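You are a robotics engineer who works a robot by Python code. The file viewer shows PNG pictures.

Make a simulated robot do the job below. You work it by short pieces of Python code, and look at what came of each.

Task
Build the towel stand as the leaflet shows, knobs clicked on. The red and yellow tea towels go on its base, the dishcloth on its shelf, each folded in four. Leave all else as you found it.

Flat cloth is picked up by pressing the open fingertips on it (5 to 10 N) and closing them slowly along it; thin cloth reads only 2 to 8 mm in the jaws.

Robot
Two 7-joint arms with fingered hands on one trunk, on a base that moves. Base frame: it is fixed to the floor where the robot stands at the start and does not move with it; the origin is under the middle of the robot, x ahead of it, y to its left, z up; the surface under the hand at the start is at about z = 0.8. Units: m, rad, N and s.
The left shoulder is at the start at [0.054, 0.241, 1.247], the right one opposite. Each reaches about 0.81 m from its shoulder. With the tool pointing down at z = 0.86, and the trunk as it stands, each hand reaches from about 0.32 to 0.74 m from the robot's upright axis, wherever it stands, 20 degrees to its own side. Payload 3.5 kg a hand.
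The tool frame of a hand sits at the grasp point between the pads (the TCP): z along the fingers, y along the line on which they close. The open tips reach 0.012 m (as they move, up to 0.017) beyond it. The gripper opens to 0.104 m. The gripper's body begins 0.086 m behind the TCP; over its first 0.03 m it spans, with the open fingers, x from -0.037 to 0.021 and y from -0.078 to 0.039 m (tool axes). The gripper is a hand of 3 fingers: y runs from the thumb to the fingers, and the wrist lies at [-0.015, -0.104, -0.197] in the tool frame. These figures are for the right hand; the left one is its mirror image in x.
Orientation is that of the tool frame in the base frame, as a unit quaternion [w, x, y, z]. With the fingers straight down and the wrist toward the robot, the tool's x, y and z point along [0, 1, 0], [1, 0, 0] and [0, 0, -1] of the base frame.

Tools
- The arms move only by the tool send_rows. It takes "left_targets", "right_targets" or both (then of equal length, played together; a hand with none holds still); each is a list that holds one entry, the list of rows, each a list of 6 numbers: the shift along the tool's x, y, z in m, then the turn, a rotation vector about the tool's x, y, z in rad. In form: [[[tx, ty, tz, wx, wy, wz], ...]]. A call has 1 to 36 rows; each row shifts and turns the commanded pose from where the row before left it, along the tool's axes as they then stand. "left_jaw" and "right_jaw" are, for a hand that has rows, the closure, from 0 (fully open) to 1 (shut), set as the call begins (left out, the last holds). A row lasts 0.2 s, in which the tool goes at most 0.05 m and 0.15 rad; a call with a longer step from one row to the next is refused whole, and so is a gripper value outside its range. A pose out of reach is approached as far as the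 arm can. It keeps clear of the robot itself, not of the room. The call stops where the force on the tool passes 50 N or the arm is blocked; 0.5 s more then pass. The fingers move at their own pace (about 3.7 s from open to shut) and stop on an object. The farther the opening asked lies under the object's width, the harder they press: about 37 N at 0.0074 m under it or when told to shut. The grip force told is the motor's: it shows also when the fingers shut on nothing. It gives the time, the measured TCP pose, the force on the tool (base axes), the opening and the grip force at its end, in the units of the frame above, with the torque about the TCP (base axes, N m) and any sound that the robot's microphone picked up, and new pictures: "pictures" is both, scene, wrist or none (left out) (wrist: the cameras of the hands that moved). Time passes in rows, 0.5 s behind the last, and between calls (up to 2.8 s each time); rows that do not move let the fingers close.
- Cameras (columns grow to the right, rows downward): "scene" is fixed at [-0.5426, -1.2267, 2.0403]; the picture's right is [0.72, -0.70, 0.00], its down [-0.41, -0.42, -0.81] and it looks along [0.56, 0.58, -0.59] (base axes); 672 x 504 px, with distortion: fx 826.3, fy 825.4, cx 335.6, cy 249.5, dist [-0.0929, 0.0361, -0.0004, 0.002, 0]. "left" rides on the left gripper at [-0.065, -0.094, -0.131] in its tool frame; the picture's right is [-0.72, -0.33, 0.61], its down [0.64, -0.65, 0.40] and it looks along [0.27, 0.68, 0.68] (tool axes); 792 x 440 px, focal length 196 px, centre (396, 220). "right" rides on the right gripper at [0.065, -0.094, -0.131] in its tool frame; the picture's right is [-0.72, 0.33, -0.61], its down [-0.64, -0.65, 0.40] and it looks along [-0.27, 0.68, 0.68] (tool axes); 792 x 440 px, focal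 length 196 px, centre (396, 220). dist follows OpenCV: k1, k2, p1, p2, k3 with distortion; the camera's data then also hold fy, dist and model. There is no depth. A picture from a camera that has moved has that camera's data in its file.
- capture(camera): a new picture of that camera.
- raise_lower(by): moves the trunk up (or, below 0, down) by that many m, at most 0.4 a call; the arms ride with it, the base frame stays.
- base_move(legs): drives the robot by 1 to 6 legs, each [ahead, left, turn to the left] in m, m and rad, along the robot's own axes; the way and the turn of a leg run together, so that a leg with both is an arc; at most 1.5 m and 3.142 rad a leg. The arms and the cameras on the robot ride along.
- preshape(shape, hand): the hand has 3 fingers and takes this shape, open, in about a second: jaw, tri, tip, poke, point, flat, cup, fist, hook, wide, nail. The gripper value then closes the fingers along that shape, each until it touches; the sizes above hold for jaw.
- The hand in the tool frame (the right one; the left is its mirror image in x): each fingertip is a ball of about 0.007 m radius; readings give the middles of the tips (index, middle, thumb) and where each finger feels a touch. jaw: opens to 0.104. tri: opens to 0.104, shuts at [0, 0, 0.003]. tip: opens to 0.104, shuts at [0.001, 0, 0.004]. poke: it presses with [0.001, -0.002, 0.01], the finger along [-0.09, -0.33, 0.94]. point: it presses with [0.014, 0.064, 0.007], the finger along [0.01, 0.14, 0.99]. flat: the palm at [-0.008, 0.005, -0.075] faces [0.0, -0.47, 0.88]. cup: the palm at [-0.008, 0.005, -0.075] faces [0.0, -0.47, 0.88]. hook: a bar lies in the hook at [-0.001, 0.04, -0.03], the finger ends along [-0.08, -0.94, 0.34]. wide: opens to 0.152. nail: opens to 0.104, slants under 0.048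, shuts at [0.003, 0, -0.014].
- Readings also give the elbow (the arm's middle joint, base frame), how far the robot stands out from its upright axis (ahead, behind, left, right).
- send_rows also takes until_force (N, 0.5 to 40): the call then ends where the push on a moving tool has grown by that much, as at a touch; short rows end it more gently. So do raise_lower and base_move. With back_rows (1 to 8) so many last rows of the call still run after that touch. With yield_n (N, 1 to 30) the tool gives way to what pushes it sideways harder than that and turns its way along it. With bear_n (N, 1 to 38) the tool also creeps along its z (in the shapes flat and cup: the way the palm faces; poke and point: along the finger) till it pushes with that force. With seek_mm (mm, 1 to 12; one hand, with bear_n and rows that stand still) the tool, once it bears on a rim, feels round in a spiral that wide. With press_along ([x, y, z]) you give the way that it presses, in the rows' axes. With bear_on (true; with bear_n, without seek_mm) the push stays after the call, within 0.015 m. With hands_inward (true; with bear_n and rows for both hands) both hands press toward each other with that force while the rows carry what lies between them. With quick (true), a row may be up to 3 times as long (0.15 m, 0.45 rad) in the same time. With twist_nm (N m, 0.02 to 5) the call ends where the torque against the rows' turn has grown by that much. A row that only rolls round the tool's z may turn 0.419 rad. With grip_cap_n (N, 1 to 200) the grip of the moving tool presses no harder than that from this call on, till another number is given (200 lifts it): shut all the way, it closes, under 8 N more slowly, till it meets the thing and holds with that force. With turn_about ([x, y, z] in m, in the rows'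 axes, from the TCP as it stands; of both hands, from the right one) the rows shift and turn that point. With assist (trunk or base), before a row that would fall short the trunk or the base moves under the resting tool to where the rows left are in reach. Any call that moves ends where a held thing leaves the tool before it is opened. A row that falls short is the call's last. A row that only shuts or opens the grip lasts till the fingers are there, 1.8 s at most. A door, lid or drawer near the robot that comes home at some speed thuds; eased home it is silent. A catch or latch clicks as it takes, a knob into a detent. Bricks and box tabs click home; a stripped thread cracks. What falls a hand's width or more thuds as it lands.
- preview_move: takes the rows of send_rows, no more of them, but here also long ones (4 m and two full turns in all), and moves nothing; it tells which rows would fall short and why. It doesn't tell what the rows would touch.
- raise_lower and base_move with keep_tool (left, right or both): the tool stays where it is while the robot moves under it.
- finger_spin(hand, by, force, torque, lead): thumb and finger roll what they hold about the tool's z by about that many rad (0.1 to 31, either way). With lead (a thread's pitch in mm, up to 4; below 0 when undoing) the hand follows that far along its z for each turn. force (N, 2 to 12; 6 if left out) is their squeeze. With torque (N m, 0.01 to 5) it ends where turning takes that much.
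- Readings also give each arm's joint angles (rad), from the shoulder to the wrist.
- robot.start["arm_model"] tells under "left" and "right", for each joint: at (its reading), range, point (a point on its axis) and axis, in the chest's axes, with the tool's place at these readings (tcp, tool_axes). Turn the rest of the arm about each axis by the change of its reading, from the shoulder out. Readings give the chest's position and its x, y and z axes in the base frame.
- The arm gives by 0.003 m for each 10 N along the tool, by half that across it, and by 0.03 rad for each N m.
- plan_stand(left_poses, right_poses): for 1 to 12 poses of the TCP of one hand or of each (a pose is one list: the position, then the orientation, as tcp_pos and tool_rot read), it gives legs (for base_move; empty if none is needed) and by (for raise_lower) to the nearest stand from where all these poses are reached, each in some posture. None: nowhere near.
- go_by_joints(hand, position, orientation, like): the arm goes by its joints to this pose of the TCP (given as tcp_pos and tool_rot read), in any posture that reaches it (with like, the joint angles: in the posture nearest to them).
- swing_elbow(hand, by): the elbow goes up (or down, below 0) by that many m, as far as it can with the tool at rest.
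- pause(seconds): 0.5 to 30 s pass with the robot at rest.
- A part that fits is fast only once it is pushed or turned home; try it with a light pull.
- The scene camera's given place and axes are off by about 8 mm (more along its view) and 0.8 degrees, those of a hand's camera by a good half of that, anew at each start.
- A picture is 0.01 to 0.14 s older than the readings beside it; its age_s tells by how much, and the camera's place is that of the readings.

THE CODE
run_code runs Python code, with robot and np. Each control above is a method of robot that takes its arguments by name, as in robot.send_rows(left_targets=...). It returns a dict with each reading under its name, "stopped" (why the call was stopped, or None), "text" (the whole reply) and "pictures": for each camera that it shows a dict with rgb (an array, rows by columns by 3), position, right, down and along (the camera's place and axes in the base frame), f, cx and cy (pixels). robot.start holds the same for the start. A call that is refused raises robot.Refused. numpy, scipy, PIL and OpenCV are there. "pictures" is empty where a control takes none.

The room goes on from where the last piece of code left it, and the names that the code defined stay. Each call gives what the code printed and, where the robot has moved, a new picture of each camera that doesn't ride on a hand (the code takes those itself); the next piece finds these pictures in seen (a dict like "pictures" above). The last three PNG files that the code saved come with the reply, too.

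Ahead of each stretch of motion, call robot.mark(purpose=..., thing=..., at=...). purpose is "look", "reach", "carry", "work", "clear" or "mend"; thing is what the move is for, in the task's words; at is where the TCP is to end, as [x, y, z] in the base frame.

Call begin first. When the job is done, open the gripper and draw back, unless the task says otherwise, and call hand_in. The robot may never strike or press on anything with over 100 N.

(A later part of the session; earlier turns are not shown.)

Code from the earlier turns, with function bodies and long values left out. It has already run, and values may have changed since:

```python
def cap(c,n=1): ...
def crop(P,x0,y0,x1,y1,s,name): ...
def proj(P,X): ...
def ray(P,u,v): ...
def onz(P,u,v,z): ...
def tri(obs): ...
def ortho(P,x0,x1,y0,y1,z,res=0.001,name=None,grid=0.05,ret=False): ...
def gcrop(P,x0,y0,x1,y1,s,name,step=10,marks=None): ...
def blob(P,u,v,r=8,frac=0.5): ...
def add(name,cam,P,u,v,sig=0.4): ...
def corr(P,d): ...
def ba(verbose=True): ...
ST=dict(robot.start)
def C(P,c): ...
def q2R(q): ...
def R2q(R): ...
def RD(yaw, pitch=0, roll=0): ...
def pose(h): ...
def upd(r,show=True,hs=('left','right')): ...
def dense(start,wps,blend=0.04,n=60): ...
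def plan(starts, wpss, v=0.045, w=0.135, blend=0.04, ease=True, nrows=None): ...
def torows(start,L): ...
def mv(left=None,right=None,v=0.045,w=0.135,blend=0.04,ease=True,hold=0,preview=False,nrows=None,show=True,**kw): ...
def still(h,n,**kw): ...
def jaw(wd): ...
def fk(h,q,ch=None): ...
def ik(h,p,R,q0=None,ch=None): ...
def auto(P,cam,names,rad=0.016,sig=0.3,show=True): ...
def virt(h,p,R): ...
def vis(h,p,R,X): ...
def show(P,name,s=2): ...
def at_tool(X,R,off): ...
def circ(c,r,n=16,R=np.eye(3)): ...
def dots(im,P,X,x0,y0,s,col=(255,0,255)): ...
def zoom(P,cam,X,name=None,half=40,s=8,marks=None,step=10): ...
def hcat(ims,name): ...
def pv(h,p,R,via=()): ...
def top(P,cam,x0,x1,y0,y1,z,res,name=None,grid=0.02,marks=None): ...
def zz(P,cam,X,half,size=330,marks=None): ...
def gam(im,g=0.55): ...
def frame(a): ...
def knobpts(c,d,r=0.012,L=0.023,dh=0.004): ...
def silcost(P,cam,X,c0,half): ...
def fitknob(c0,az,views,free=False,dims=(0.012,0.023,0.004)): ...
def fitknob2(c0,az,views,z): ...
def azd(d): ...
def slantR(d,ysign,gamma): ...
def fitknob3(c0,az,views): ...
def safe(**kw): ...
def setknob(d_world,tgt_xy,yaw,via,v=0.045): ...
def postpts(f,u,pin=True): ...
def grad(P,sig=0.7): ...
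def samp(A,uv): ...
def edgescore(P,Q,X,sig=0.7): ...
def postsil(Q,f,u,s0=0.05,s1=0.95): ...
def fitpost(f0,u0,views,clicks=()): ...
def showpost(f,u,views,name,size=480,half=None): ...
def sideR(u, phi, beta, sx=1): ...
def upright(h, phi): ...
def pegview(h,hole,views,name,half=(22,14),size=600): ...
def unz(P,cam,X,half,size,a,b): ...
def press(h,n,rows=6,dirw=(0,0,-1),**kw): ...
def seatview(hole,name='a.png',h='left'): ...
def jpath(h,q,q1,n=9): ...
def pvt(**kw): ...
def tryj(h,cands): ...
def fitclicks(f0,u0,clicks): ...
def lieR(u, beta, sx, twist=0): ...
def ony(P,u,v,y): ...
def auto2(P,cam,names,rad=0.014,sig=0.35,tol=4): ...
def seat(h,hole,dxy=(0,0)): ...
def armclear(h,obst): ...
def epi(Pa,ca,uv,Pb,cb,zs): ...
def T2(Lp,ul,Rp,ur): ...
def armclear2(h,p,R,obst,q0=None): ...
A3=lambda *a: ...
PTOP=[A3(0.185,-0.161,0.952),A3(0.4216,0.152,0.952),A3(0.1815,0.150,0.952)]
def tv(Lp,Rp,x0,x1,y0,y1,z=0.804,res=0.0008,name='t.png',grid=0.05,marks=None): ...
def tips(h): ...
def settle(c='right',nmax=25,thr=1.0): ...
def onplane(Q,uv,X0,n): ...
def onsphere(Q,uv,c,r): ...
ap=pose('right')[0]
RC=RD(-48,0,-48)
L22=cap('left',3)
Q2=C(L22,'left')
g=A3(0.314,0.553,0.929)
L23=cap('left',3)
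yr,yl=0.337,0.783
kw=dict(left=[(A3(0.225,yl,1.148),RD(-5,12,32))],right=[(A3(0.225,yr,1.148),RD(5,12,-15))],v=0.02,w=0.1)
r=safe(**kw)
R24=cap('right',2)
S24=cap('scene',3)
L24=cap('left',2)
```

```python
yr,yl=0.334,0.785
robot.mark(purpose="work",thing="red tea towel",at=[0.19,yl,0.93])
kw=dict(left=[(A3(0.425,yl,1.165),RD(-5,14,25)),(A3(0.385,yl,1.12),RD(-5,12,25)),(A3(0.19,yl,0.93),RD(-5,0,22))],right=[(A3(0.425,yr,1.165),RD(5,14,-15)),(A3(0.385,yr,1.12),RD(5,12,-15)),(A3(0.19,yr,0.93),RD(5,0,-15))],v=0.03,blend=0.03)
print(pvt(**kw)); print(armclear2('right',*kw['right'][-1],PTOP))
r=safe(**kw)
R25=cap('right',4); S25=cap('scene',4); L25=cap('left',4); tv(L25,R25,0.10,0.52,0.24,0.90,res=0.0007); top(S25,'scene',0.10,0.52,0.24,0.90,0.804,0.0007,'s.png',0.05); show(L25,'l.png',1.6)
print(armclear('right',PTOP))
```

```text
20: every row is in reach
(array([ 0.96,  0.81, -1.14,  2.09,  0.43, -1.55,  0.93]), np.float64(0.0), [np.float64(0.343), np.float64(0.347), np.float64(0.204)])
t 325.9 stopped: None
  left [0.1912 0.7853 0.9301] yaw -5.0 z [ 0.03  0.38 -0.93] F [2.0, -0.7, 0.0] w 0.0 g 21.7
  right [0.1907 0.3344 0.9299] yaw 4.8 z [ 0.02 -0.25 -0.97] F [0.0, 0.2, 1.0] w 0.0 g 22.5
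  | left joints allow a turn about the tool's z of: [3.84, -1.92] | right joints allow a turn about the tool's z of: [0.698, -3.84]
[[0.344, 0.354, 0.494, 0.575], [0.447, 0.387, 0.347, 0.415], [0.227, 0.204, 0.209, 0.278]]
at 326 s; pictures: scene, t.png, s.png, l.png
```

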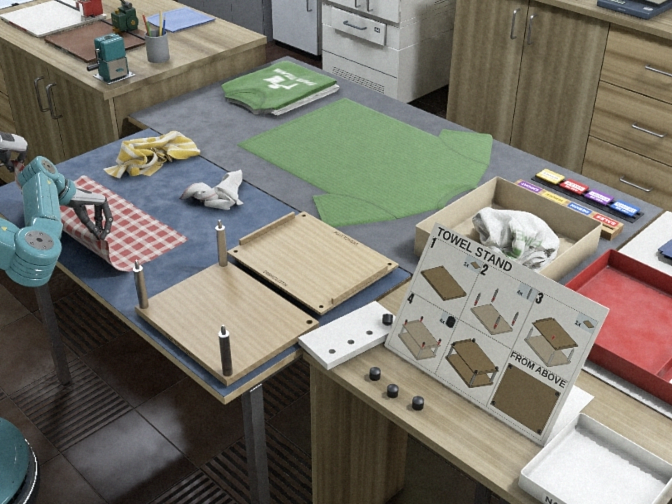

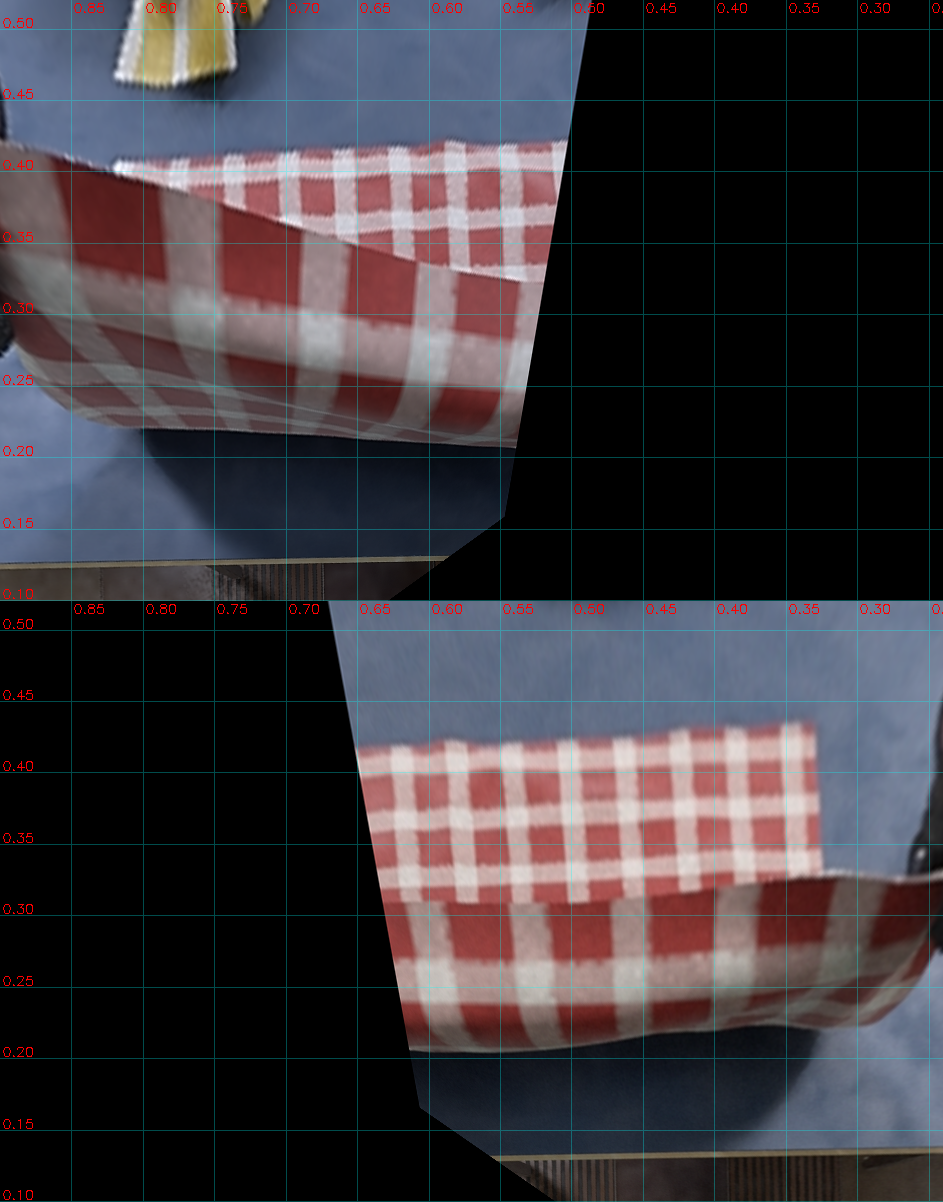

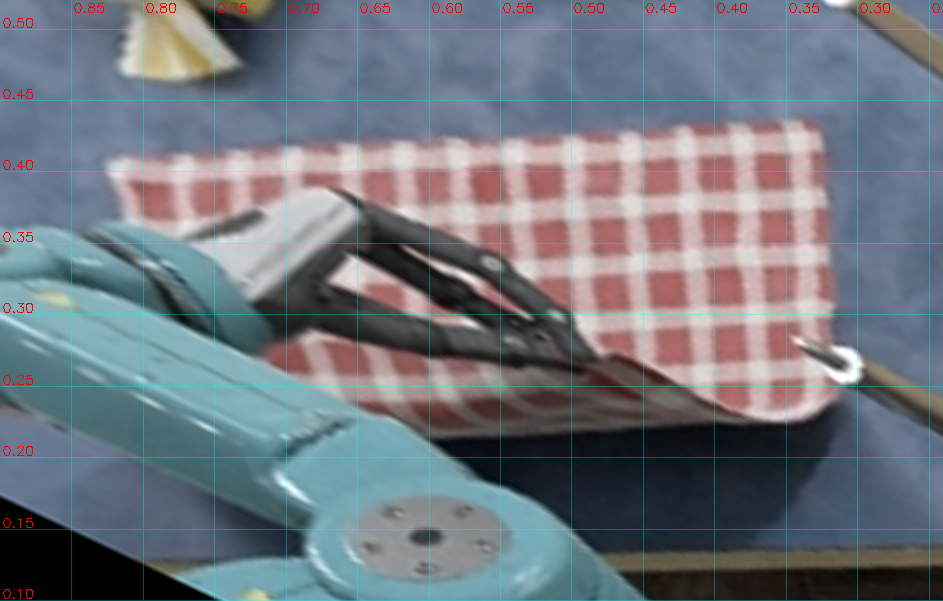

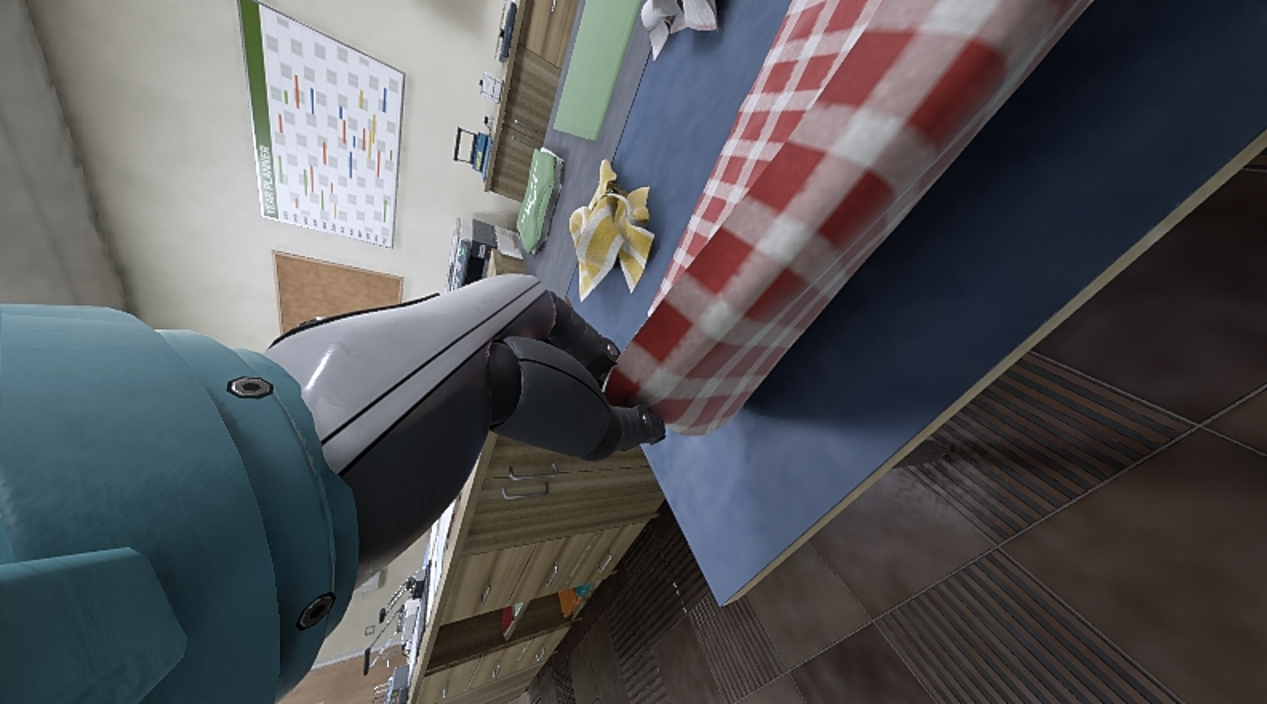

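```python
robot.mark(purpose="work",thing="red tea towel",at=[0.373,0.798,0.823])
r=upd(robot.base_move(legs=[[0.115,0.006,0.0]]))
kw=dict(left=[(A3(0.345,0.796,0.885),RD(-2,-5,18)),(A3(0.374,0.798,0.825),RD(0,-12,15))],right=[(A3(0.385,0.346,0.885),RD(5,-5,-12)),(A3(0.417,0.348,0.825),RD(5,-12,-10))],v=0.025,blend=0.02)
print(pvt(**kw)); print(armclear2('right',*kw['right'][-1],PTOP))
r=safe(**kw)
R26=cap('right',4); S26=cap('scene',4); L26=cap('left',4); tv(L26,R26,0.10,0.52,0.24,0.90,z=0.806,res=0.0007); top(S26,'scene',0.10,0.52,0.24,0.90,0.806,0.0007,'s.png',0.05); show(R26,'r.png',1.6)
print(armclear('right',PTOP))
```

```text
t 327.5 stopped: None
  left [0.3062 0.7912 0.9297] yaw -5.0 z [ 0.03  0.38 -0.93] F [1.4, -0.4, 0.1] w 0.0 g 22.0
  right [0.3057 0.3404 0.9296] yaw 4.8 z [ 0.02 -0.25 -0.97] F [-1.0, -0.7, 0.9] w 0.0 g 21.5
8: every row is in reach
(array([ 1.03,  0.43, -1.1 ,  1.15,  0.61, -1.18,  0.54]), np.float64(0.0), [np.float64(0.356), np.float64(0.172), np.float64(0.108)])
t 331.0 stopped: None
  left [0.3739 0.7979 0.8254] yaw -0.1 z [-0.19  0.26 -0.95] F [2.1, 1.0, -0.7] w 0.0 g 22.3
  right [0.4157 0.3478 0.8256] yaw 5.1 z [-0.18 -0.19 -0.96] F [-0.7, 0.1, 0.2] w 0.0 g 22.4
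  | left joints allow a turn about the tool's z of: [1.396, -1.396] | right joints allow a turn about the tool's z of: [1.222, -0.873]
[[0.355, 0.365, 0.512, 0.587], [0.286, 0.19, 0.172, 0.266], [0.108, 0.113, 0.244, 0.298]]
at 331 s; pictures: scene, t.png, s.png, r.png
```

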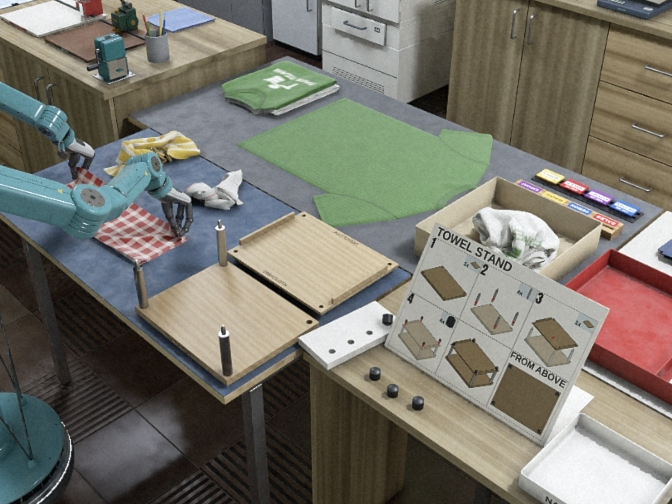

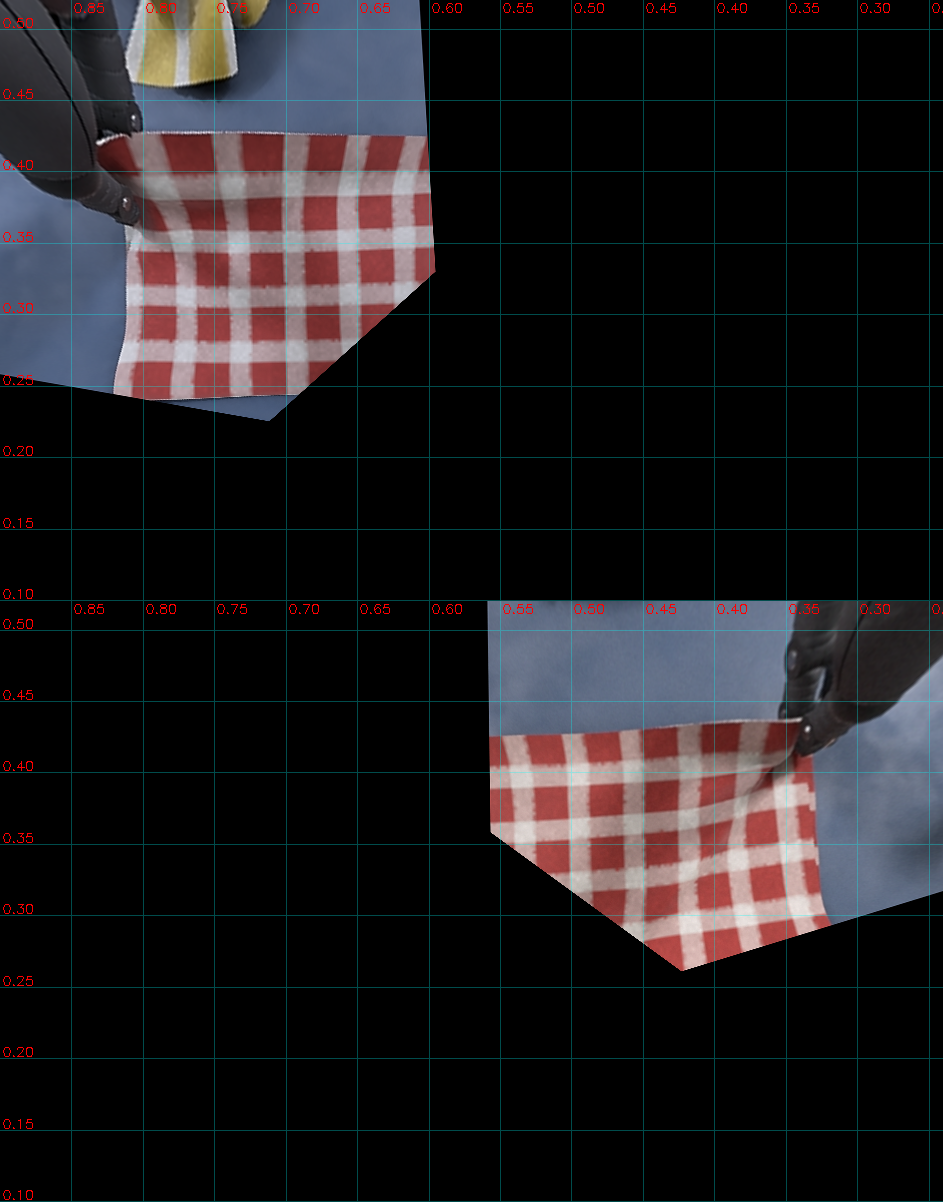

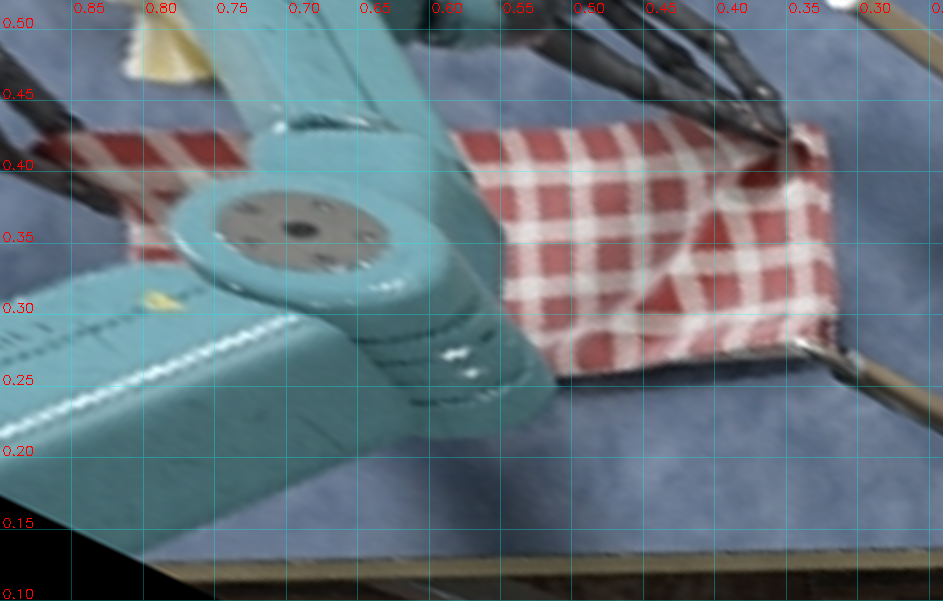

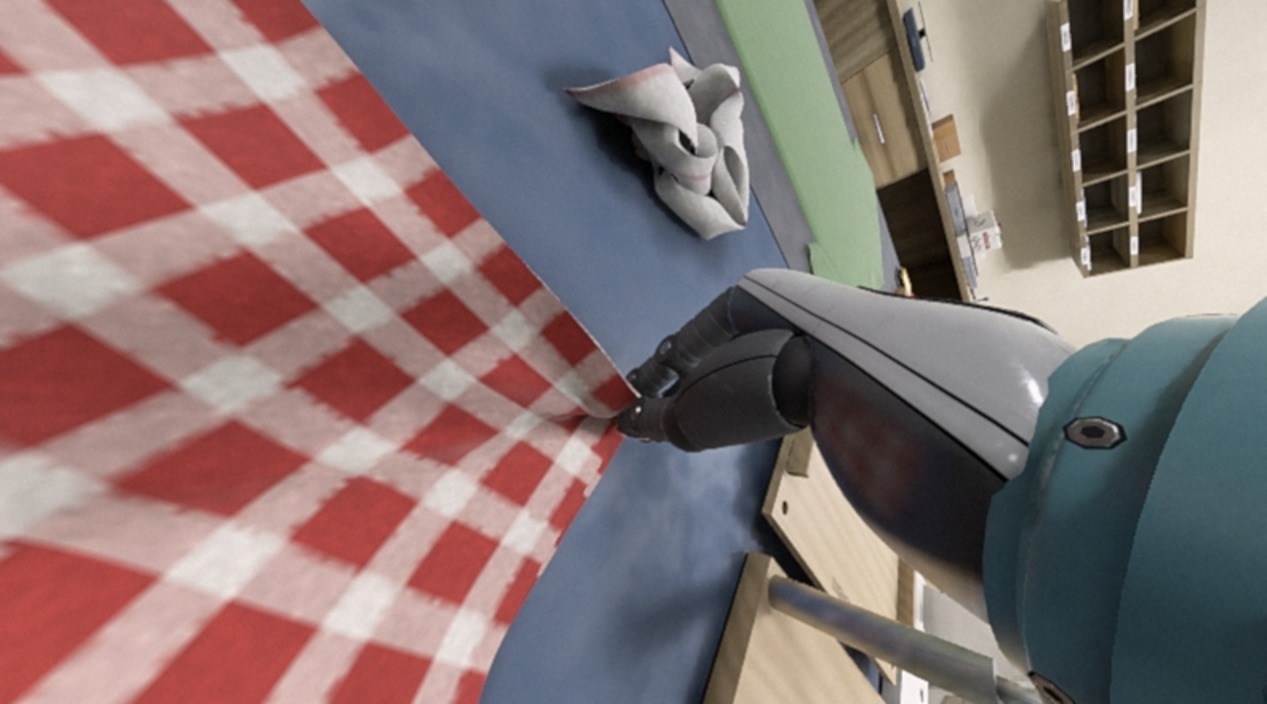

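```python
robot.mark(purpose="clear",thing="red tea towel",at=[0.385,0.79,0.87])
r=still('both',1,left_jaw=jaw(0.028),right_jaw=jaw(0.028))
robot.mark(purpose="reach",thing="red tea towel",at=[0.275,0.572,0.90])
kw=dict(left=[(A3(0.39,0.798,0.845),RD(0,-10,12)),(A3(0.37,0.77,0.90),RD(-20,-5,8)),(A3(0.215,0.575,0.91),RD(-87,0,0))],
        right=[(A3(0.428,0.348,0.845),RD(5,-8,-10)),(A3(0.41,0.38,0.90),RD(25,-3,-8)),(A3(0.34,0.568,0.91),RD(88,0,0))],v=0.04,blend=0.02)
print(pvt(**kw))
r=safe(**kw)
if not r['stopped']: r=upd(robot.base_move(legs=[[0.06,0.0,0.0]]))
R27=cap('right',6); S27=cap('scene',6); L27=cap('left',6); tv(L27,R27,0.18,0.50,0.26,0.88,z=0.806,res=0.0006,grid=0.02); top(S27,'scene',0.18,0.50,0.26,0.88,0.806,0.0006,'s.png',0.02); show(R27,'r.png',1.6)
print(ST['robot x, y, heading'])
```

```text
t 332.2 stopped: None
  left [0.374  0.798  0.8255] yaw 0.0 z [-0.2   0.26 -0.94] F [2.3, 1.1, -0.9] w 0.0266 g 0.1
  right [0.4157 0.3479 0.8258] yaw 5.1 z [-0.18 -0.19 -0.96] F [-0.7, 0.1, 0.1] w 0.0282 g 0.1
  | left_mean force: [2.33, 0.98, -0.91] | right_mean force: [-0.72, 0.09, 0.22] | left joints allow a turn about the tool's z of: [1.396, -1.396] | right joints allow a turn about the tool's z of: [1.222, -0.873]
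14: every row is in reach
t 335.5 stopped: None
  left [0.2152 0.5747 0.9119] yaw -87.0 z [-0.01 -0.01 -1.  ] F [1.2, 0.4, -0.7] w 0.0268 g 0.1
  right [0.3403 0.5685 0.9099] yaw 87.8 z [-0. -0. -1.] F [0.0, 0.2, 0.2] w 0.0273 g 0.0
  | left joints allow a turn about the tool's z of: [1.745, 0.0] | right joints allow a turn about the tool's z of: [1.222, -0.698]
t 336.7 stopped: None
  left [0.2756 0.5753 0.9114] yaw -86.9 z [-0.01 -0.01 -1.  ] F [1.3, -0.5, -0.9] w 0.0268 g 0.0
  right [0.4007 0.5684 0.9094] yaw 87.7 z [-0.  0. -1.] F [-0.3, 0.7, 0.7] w 0.0273 g 0.1
[-0.1154, 0.5685, 0.001]
at 337 s; pictures: scene, t.png, s.png, r.png
```

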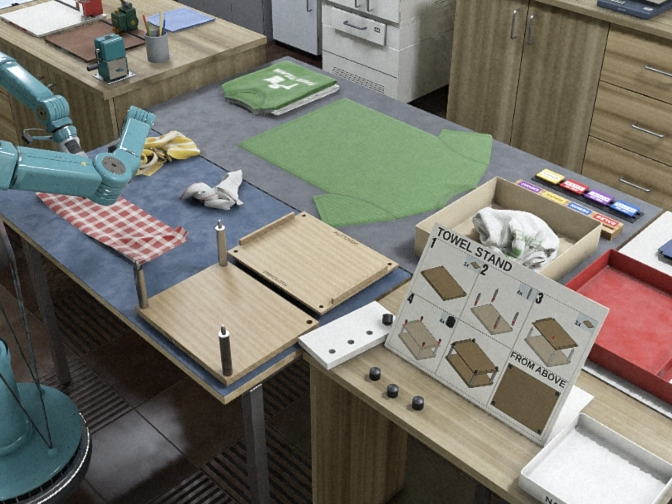

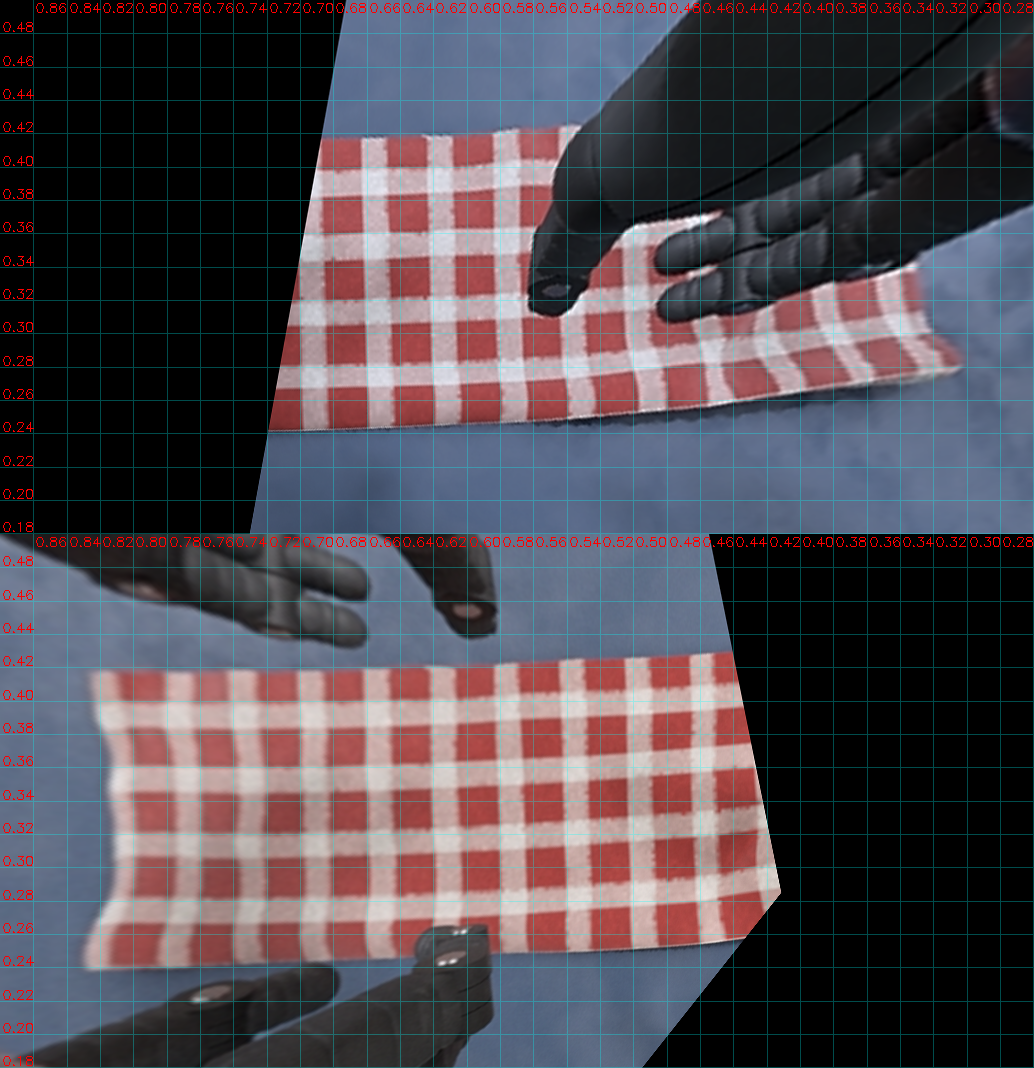

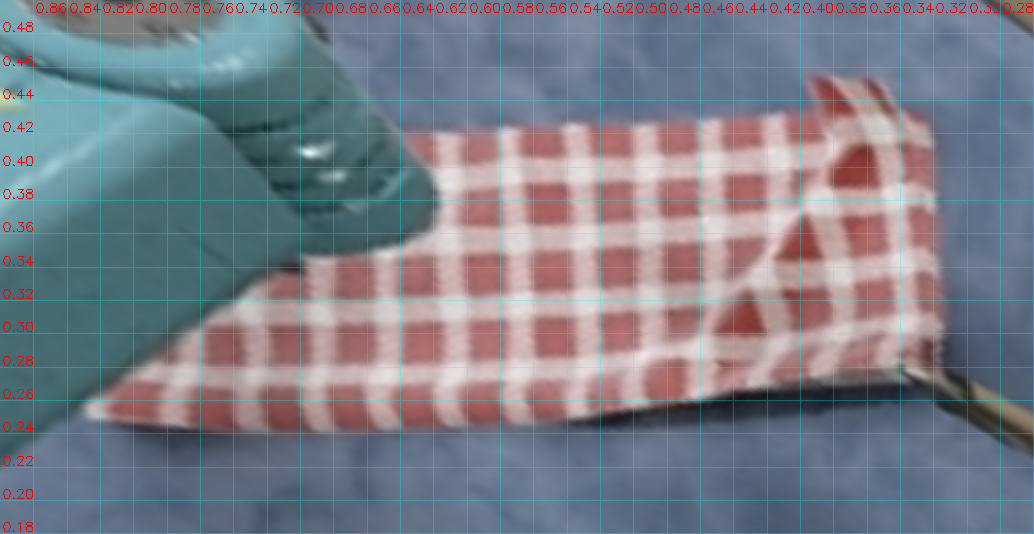

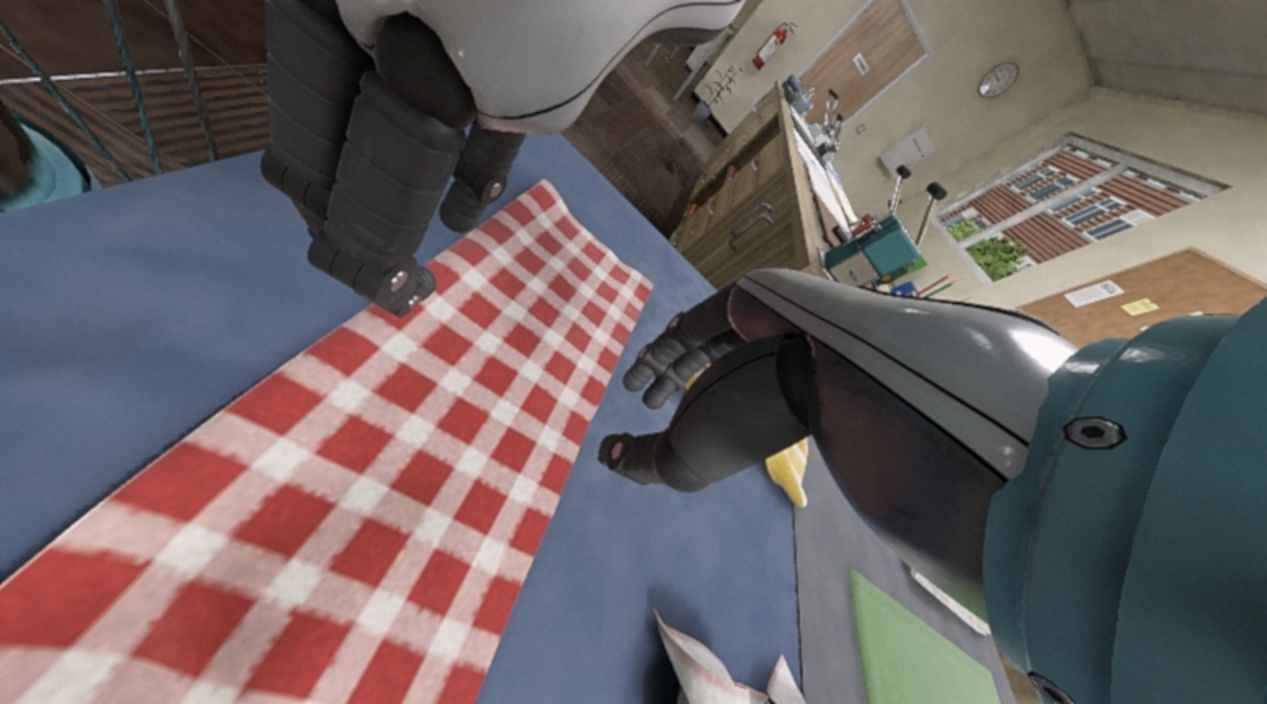

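```python
robot.mark(purpose="reach",thing="red tea towel",at=[0.273,0.570,0.815])
r=safe(left=[(A3(0.273,0.569,0.819),RD(-88))],right=[(A3(0.394,0.573,0.819),RD(92))],v=0.03,left_jaw=jaw(0.038),right_jaw=jaw(0.038),grip_cap_n=28)
r=still('both',4,bear_n=8)
r=still('both',7,bear_n=8,left_jaw=1.0,right_jaw=1.0)
print(ST['left_fingertips'],ST['right_fingertips'])
R28=cap('right',3); L28=cap('left',3); gcrop(R28,160,100,480,380,3,'r.png',20); gcrop(L28,220,160,540,440,3,'l.png',20)
```

```text
t 338.2 stopped: None
  left [0.2724 0.5692 0.8189] yaw -88.1 z [-0.  0. -1.] F [1.3, 0.6, -1.1] w 0.0352 g 0.0
  right [0.3931 0.5734 0.8201] yaw 91.9 z [-0. -0. -1.] F [-0.7, -0.3, 0.4] w 0.0356 g 0.1
  | left joints allow a turn about the tool's z of: [0.0, 0.0] | right joints allow a turn about the tool's z of: [1.222, -0.349]
t 339.5 stopped: None
  left [0.2726 0.5682 0.8123] yaw -87.9 z [ 0. -0. -1.] F [0.2, 1.5, 8.4] w 0.0389 g 0.0
  right [0.3934 0.5738 0.8131] yaw 91.9 z [-0.  0. -1.] F [-1.1, -0.5, 7.9] w 0.0374 g 0.1
  | left_mean force: [0.58, 1.12, 4.74] | right_mean force: [-0.8, -0.35, 4.16] | left joints allow a turn about the tool's z of: [0.0, 0.0] | right joints allow a turn about the tool's z of: [1.222, -0.349]
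t 343.0 stopped: None
  left [0.2743 0.568  0.8127] yaw -87.8 z [ 0. -0. -1.] F [1.8, 1.6, 9.4] w 0.0 g 28.5
  right [0.3941 0.5738 0.8143] yaw 91.8 z [ 0.  0. -1.] F [-0.1, -1.0, 8.4] w 0.0 g 28.4
  | left_mean force: [2.06, 1.07, 7.75] | right_mean force: [-0.85, -0.79, 7.72] | left joints allow a turn about the tool's z of: [0.0, 0.0] | right joints allow a turn about the tool's z of: [1.222, -0.349]
[[-0.0059, 0.0025, 0.0038], [0.012, 0.0026, 0.0039], [0.0018, -0.0121, 0.0025]] [[0.0071, 0.002, 0.0044], [-0.0066, 0.0031, 0.0038], [0.0009, -0.0118, 0.0044]]
at 343 s; pictures: scene, r.png, l.png
```

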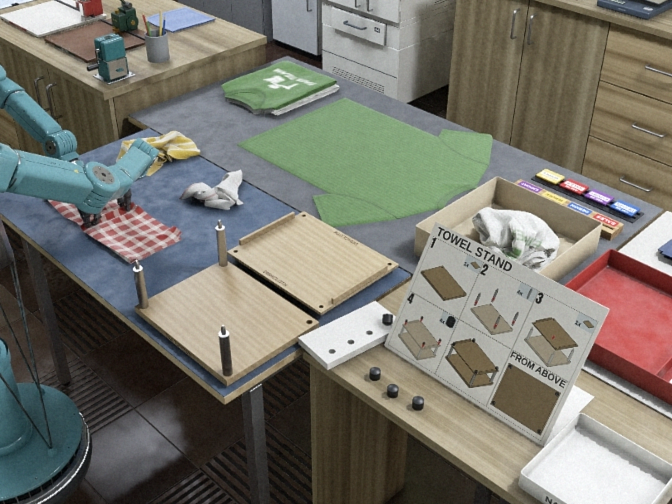

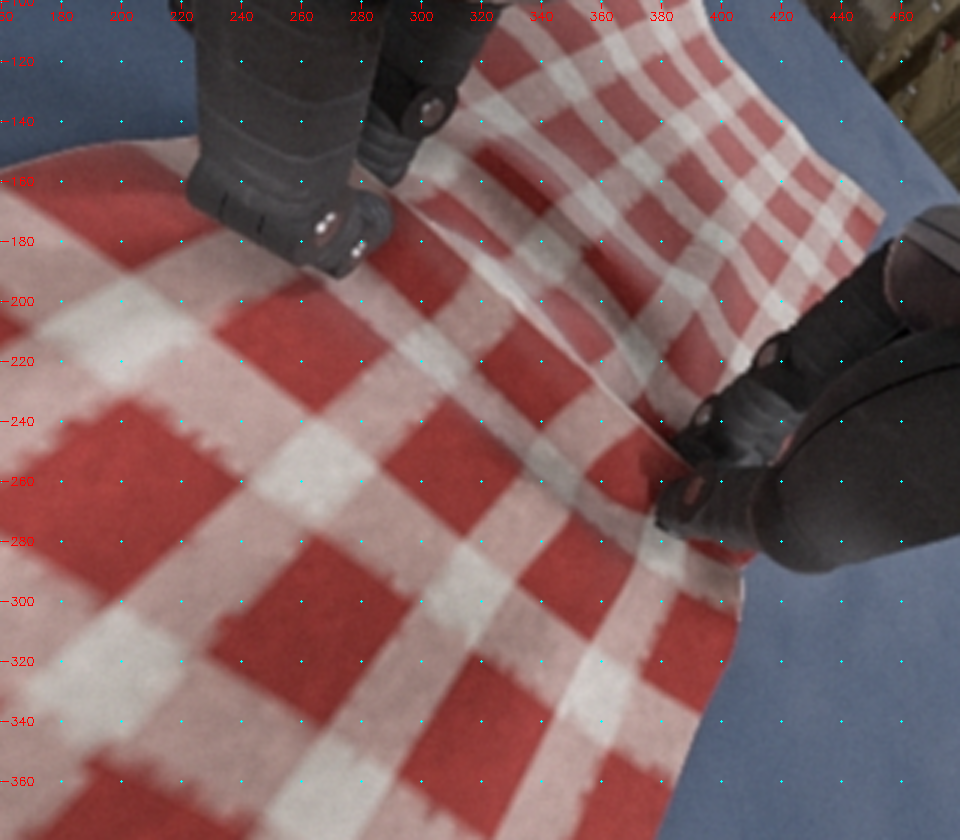

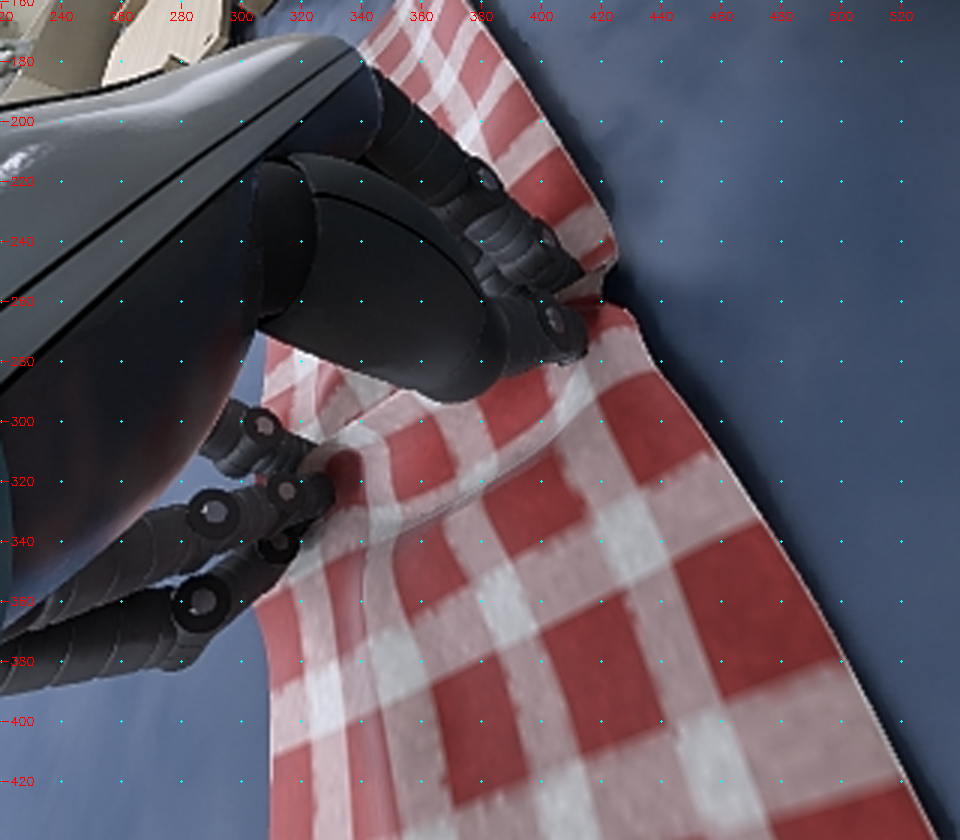

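```python
robot.mark(purpose="work",thing="red tea towel",at=[0.273,0.569,0.90])
r=safe(left=[(A3(0.273,0.569,0.90),RD(-88))],right=[(A3(0.394,0.573,0.90),RD(92))],v=0.025)
print(ST['left_fingertips'],ST['right_fingertips'])
R29=cap('right',3); L29=cap('left',3); S29b=cap('scene',4); show(R29,'r.png',1.6); show(L29,'l.png',1.6); gcrop(S29b,20,160,200,280,6,'s.png',20)
```

```text
t 344.5 stopped: None
  left [0.2725 0.5699 0.8957] yaw -87.9 z [-0.  0. -1.] F [2.6, 0.1, -1.4] w 0.0 g 28.2
  right [0.3933 0.5725 0.8952] yaw 92.3 z [-0. -0. -1.] F [-2.1, 0.7, -1.1] w 0.0 g 28.8
  | left joints allow a turn about the tool's z of: [1.571, 0.0] | right joints allow a turn about the tool's z of: [1.222, -0.524]
[[-0.0059, 0.0025, 0.0038], [0.012, 0.0026, 0.0039], [0.0018, -0.0121, 0.0025]] [[0.0071, 0.002, 0.0044], [-0.0066, 0.0031, 0.0038], [0.0009, -0.0102, 0.0033]]
at 345 s; pictures: scene, r.png, l.png, s.png
```

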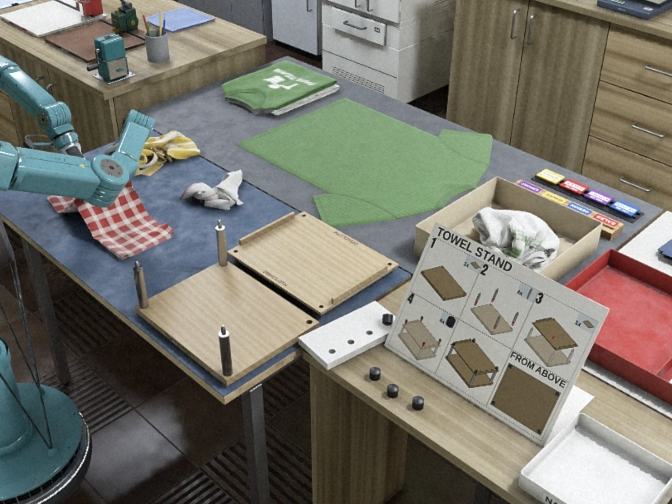

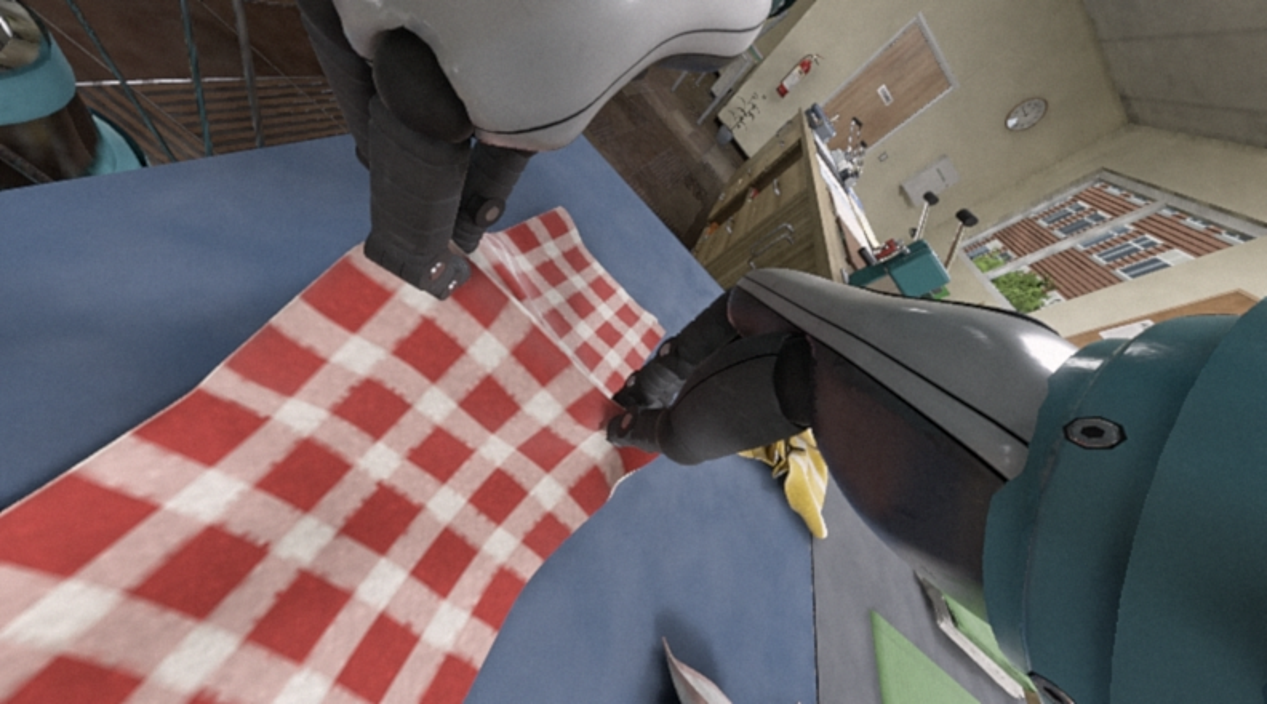

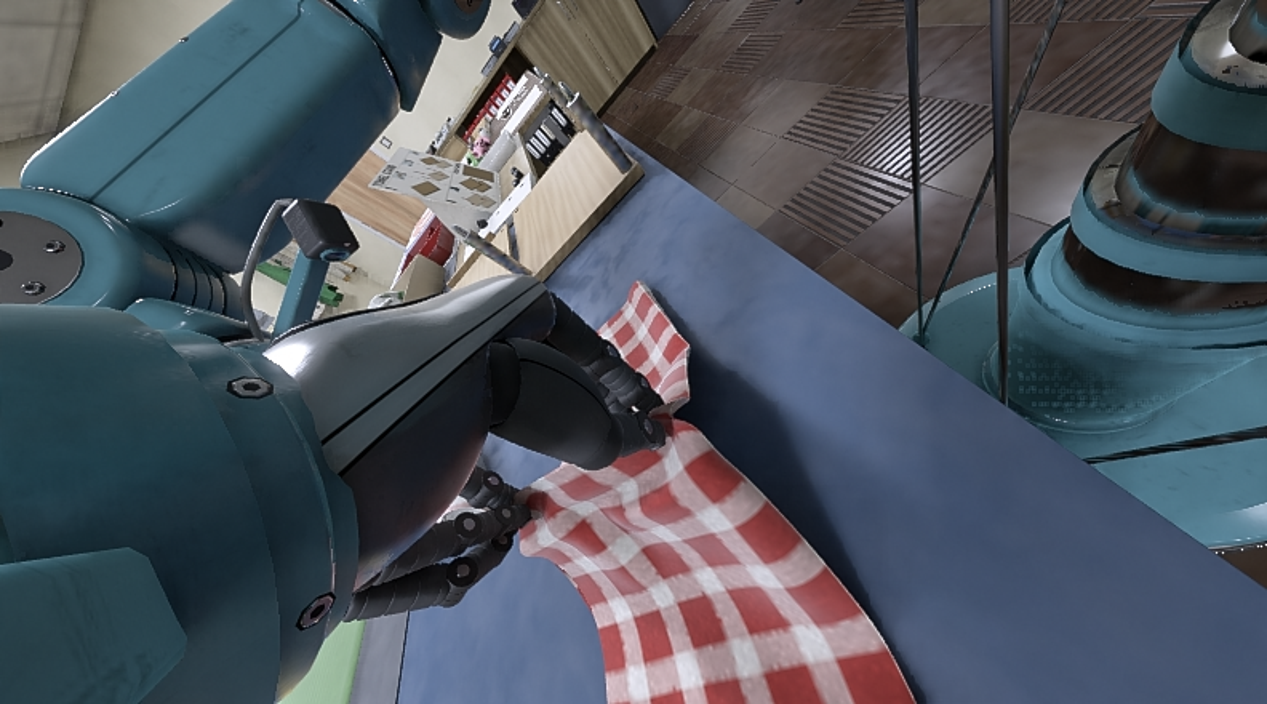

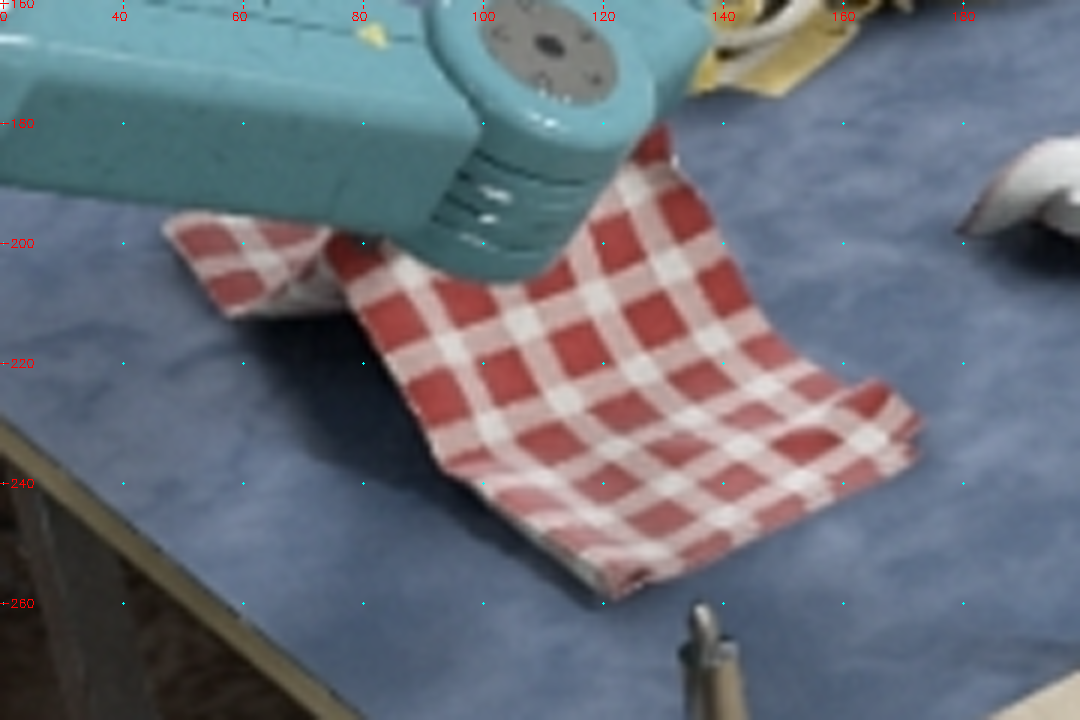

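```python
robot.mark(purpose="carry",thing="red tea towel",at=[0.241,0.13,1.21])
kw=dict(left=[(A3(0.265,0.575,1.05),RD(-88,5)),(A3(0.2415,0.60,1.21),RD(-90,12))],right=[(A3(0.385,0.578,1.05),RD(92,5)),(A3(0.361,0.60,1.21),RD(90,12))],v=0.035)
print(pvt(**kw))
r=safe(**kw)
R30=cap('right',1); L30=cap('left',1); S30b=cap('scene',1); show(R30,'r.png',1.6); show(L30,'l.png',1.6); gcrop(S30b,0,40,200,280,4,'s.png',20)
print(ST['left_joint angles'],ST['right_joint angles'],ST['left_elbow'],ST['right_elbow'])
```

```text
11: every row is in reach
t 347.4 stopped: None
  left [0.2414 0.6001 1.2098] yaw -90.1 z [-0.   -0.2  -0.98] F [0.3, 0.6, -2.2] w 0.0 g 27.9
  right [0.3609 0.5999 1.2108] yaw 89.7 z [ 0.    0.21 -0.98] F [-0.3, -0.1, -0.5] w 0.0 g 28.0
  | left joints allow a turn about the tool's z of: [2.793, -3.665] | right joints allow a turn about the tool's z of: [3.142, -1.047]
[1.979, 0.775, -1.449, 2.035, 2.173, -0.949, -0.321] [1.536, 0.241, -0.853, 1.421, 1.682, -1.443, -0.417] [0.161, 0.997, 1.317] [0.236, 0.275, 1.221]
at 349 s; pictures: scene, r.png, l.png, s.png
```

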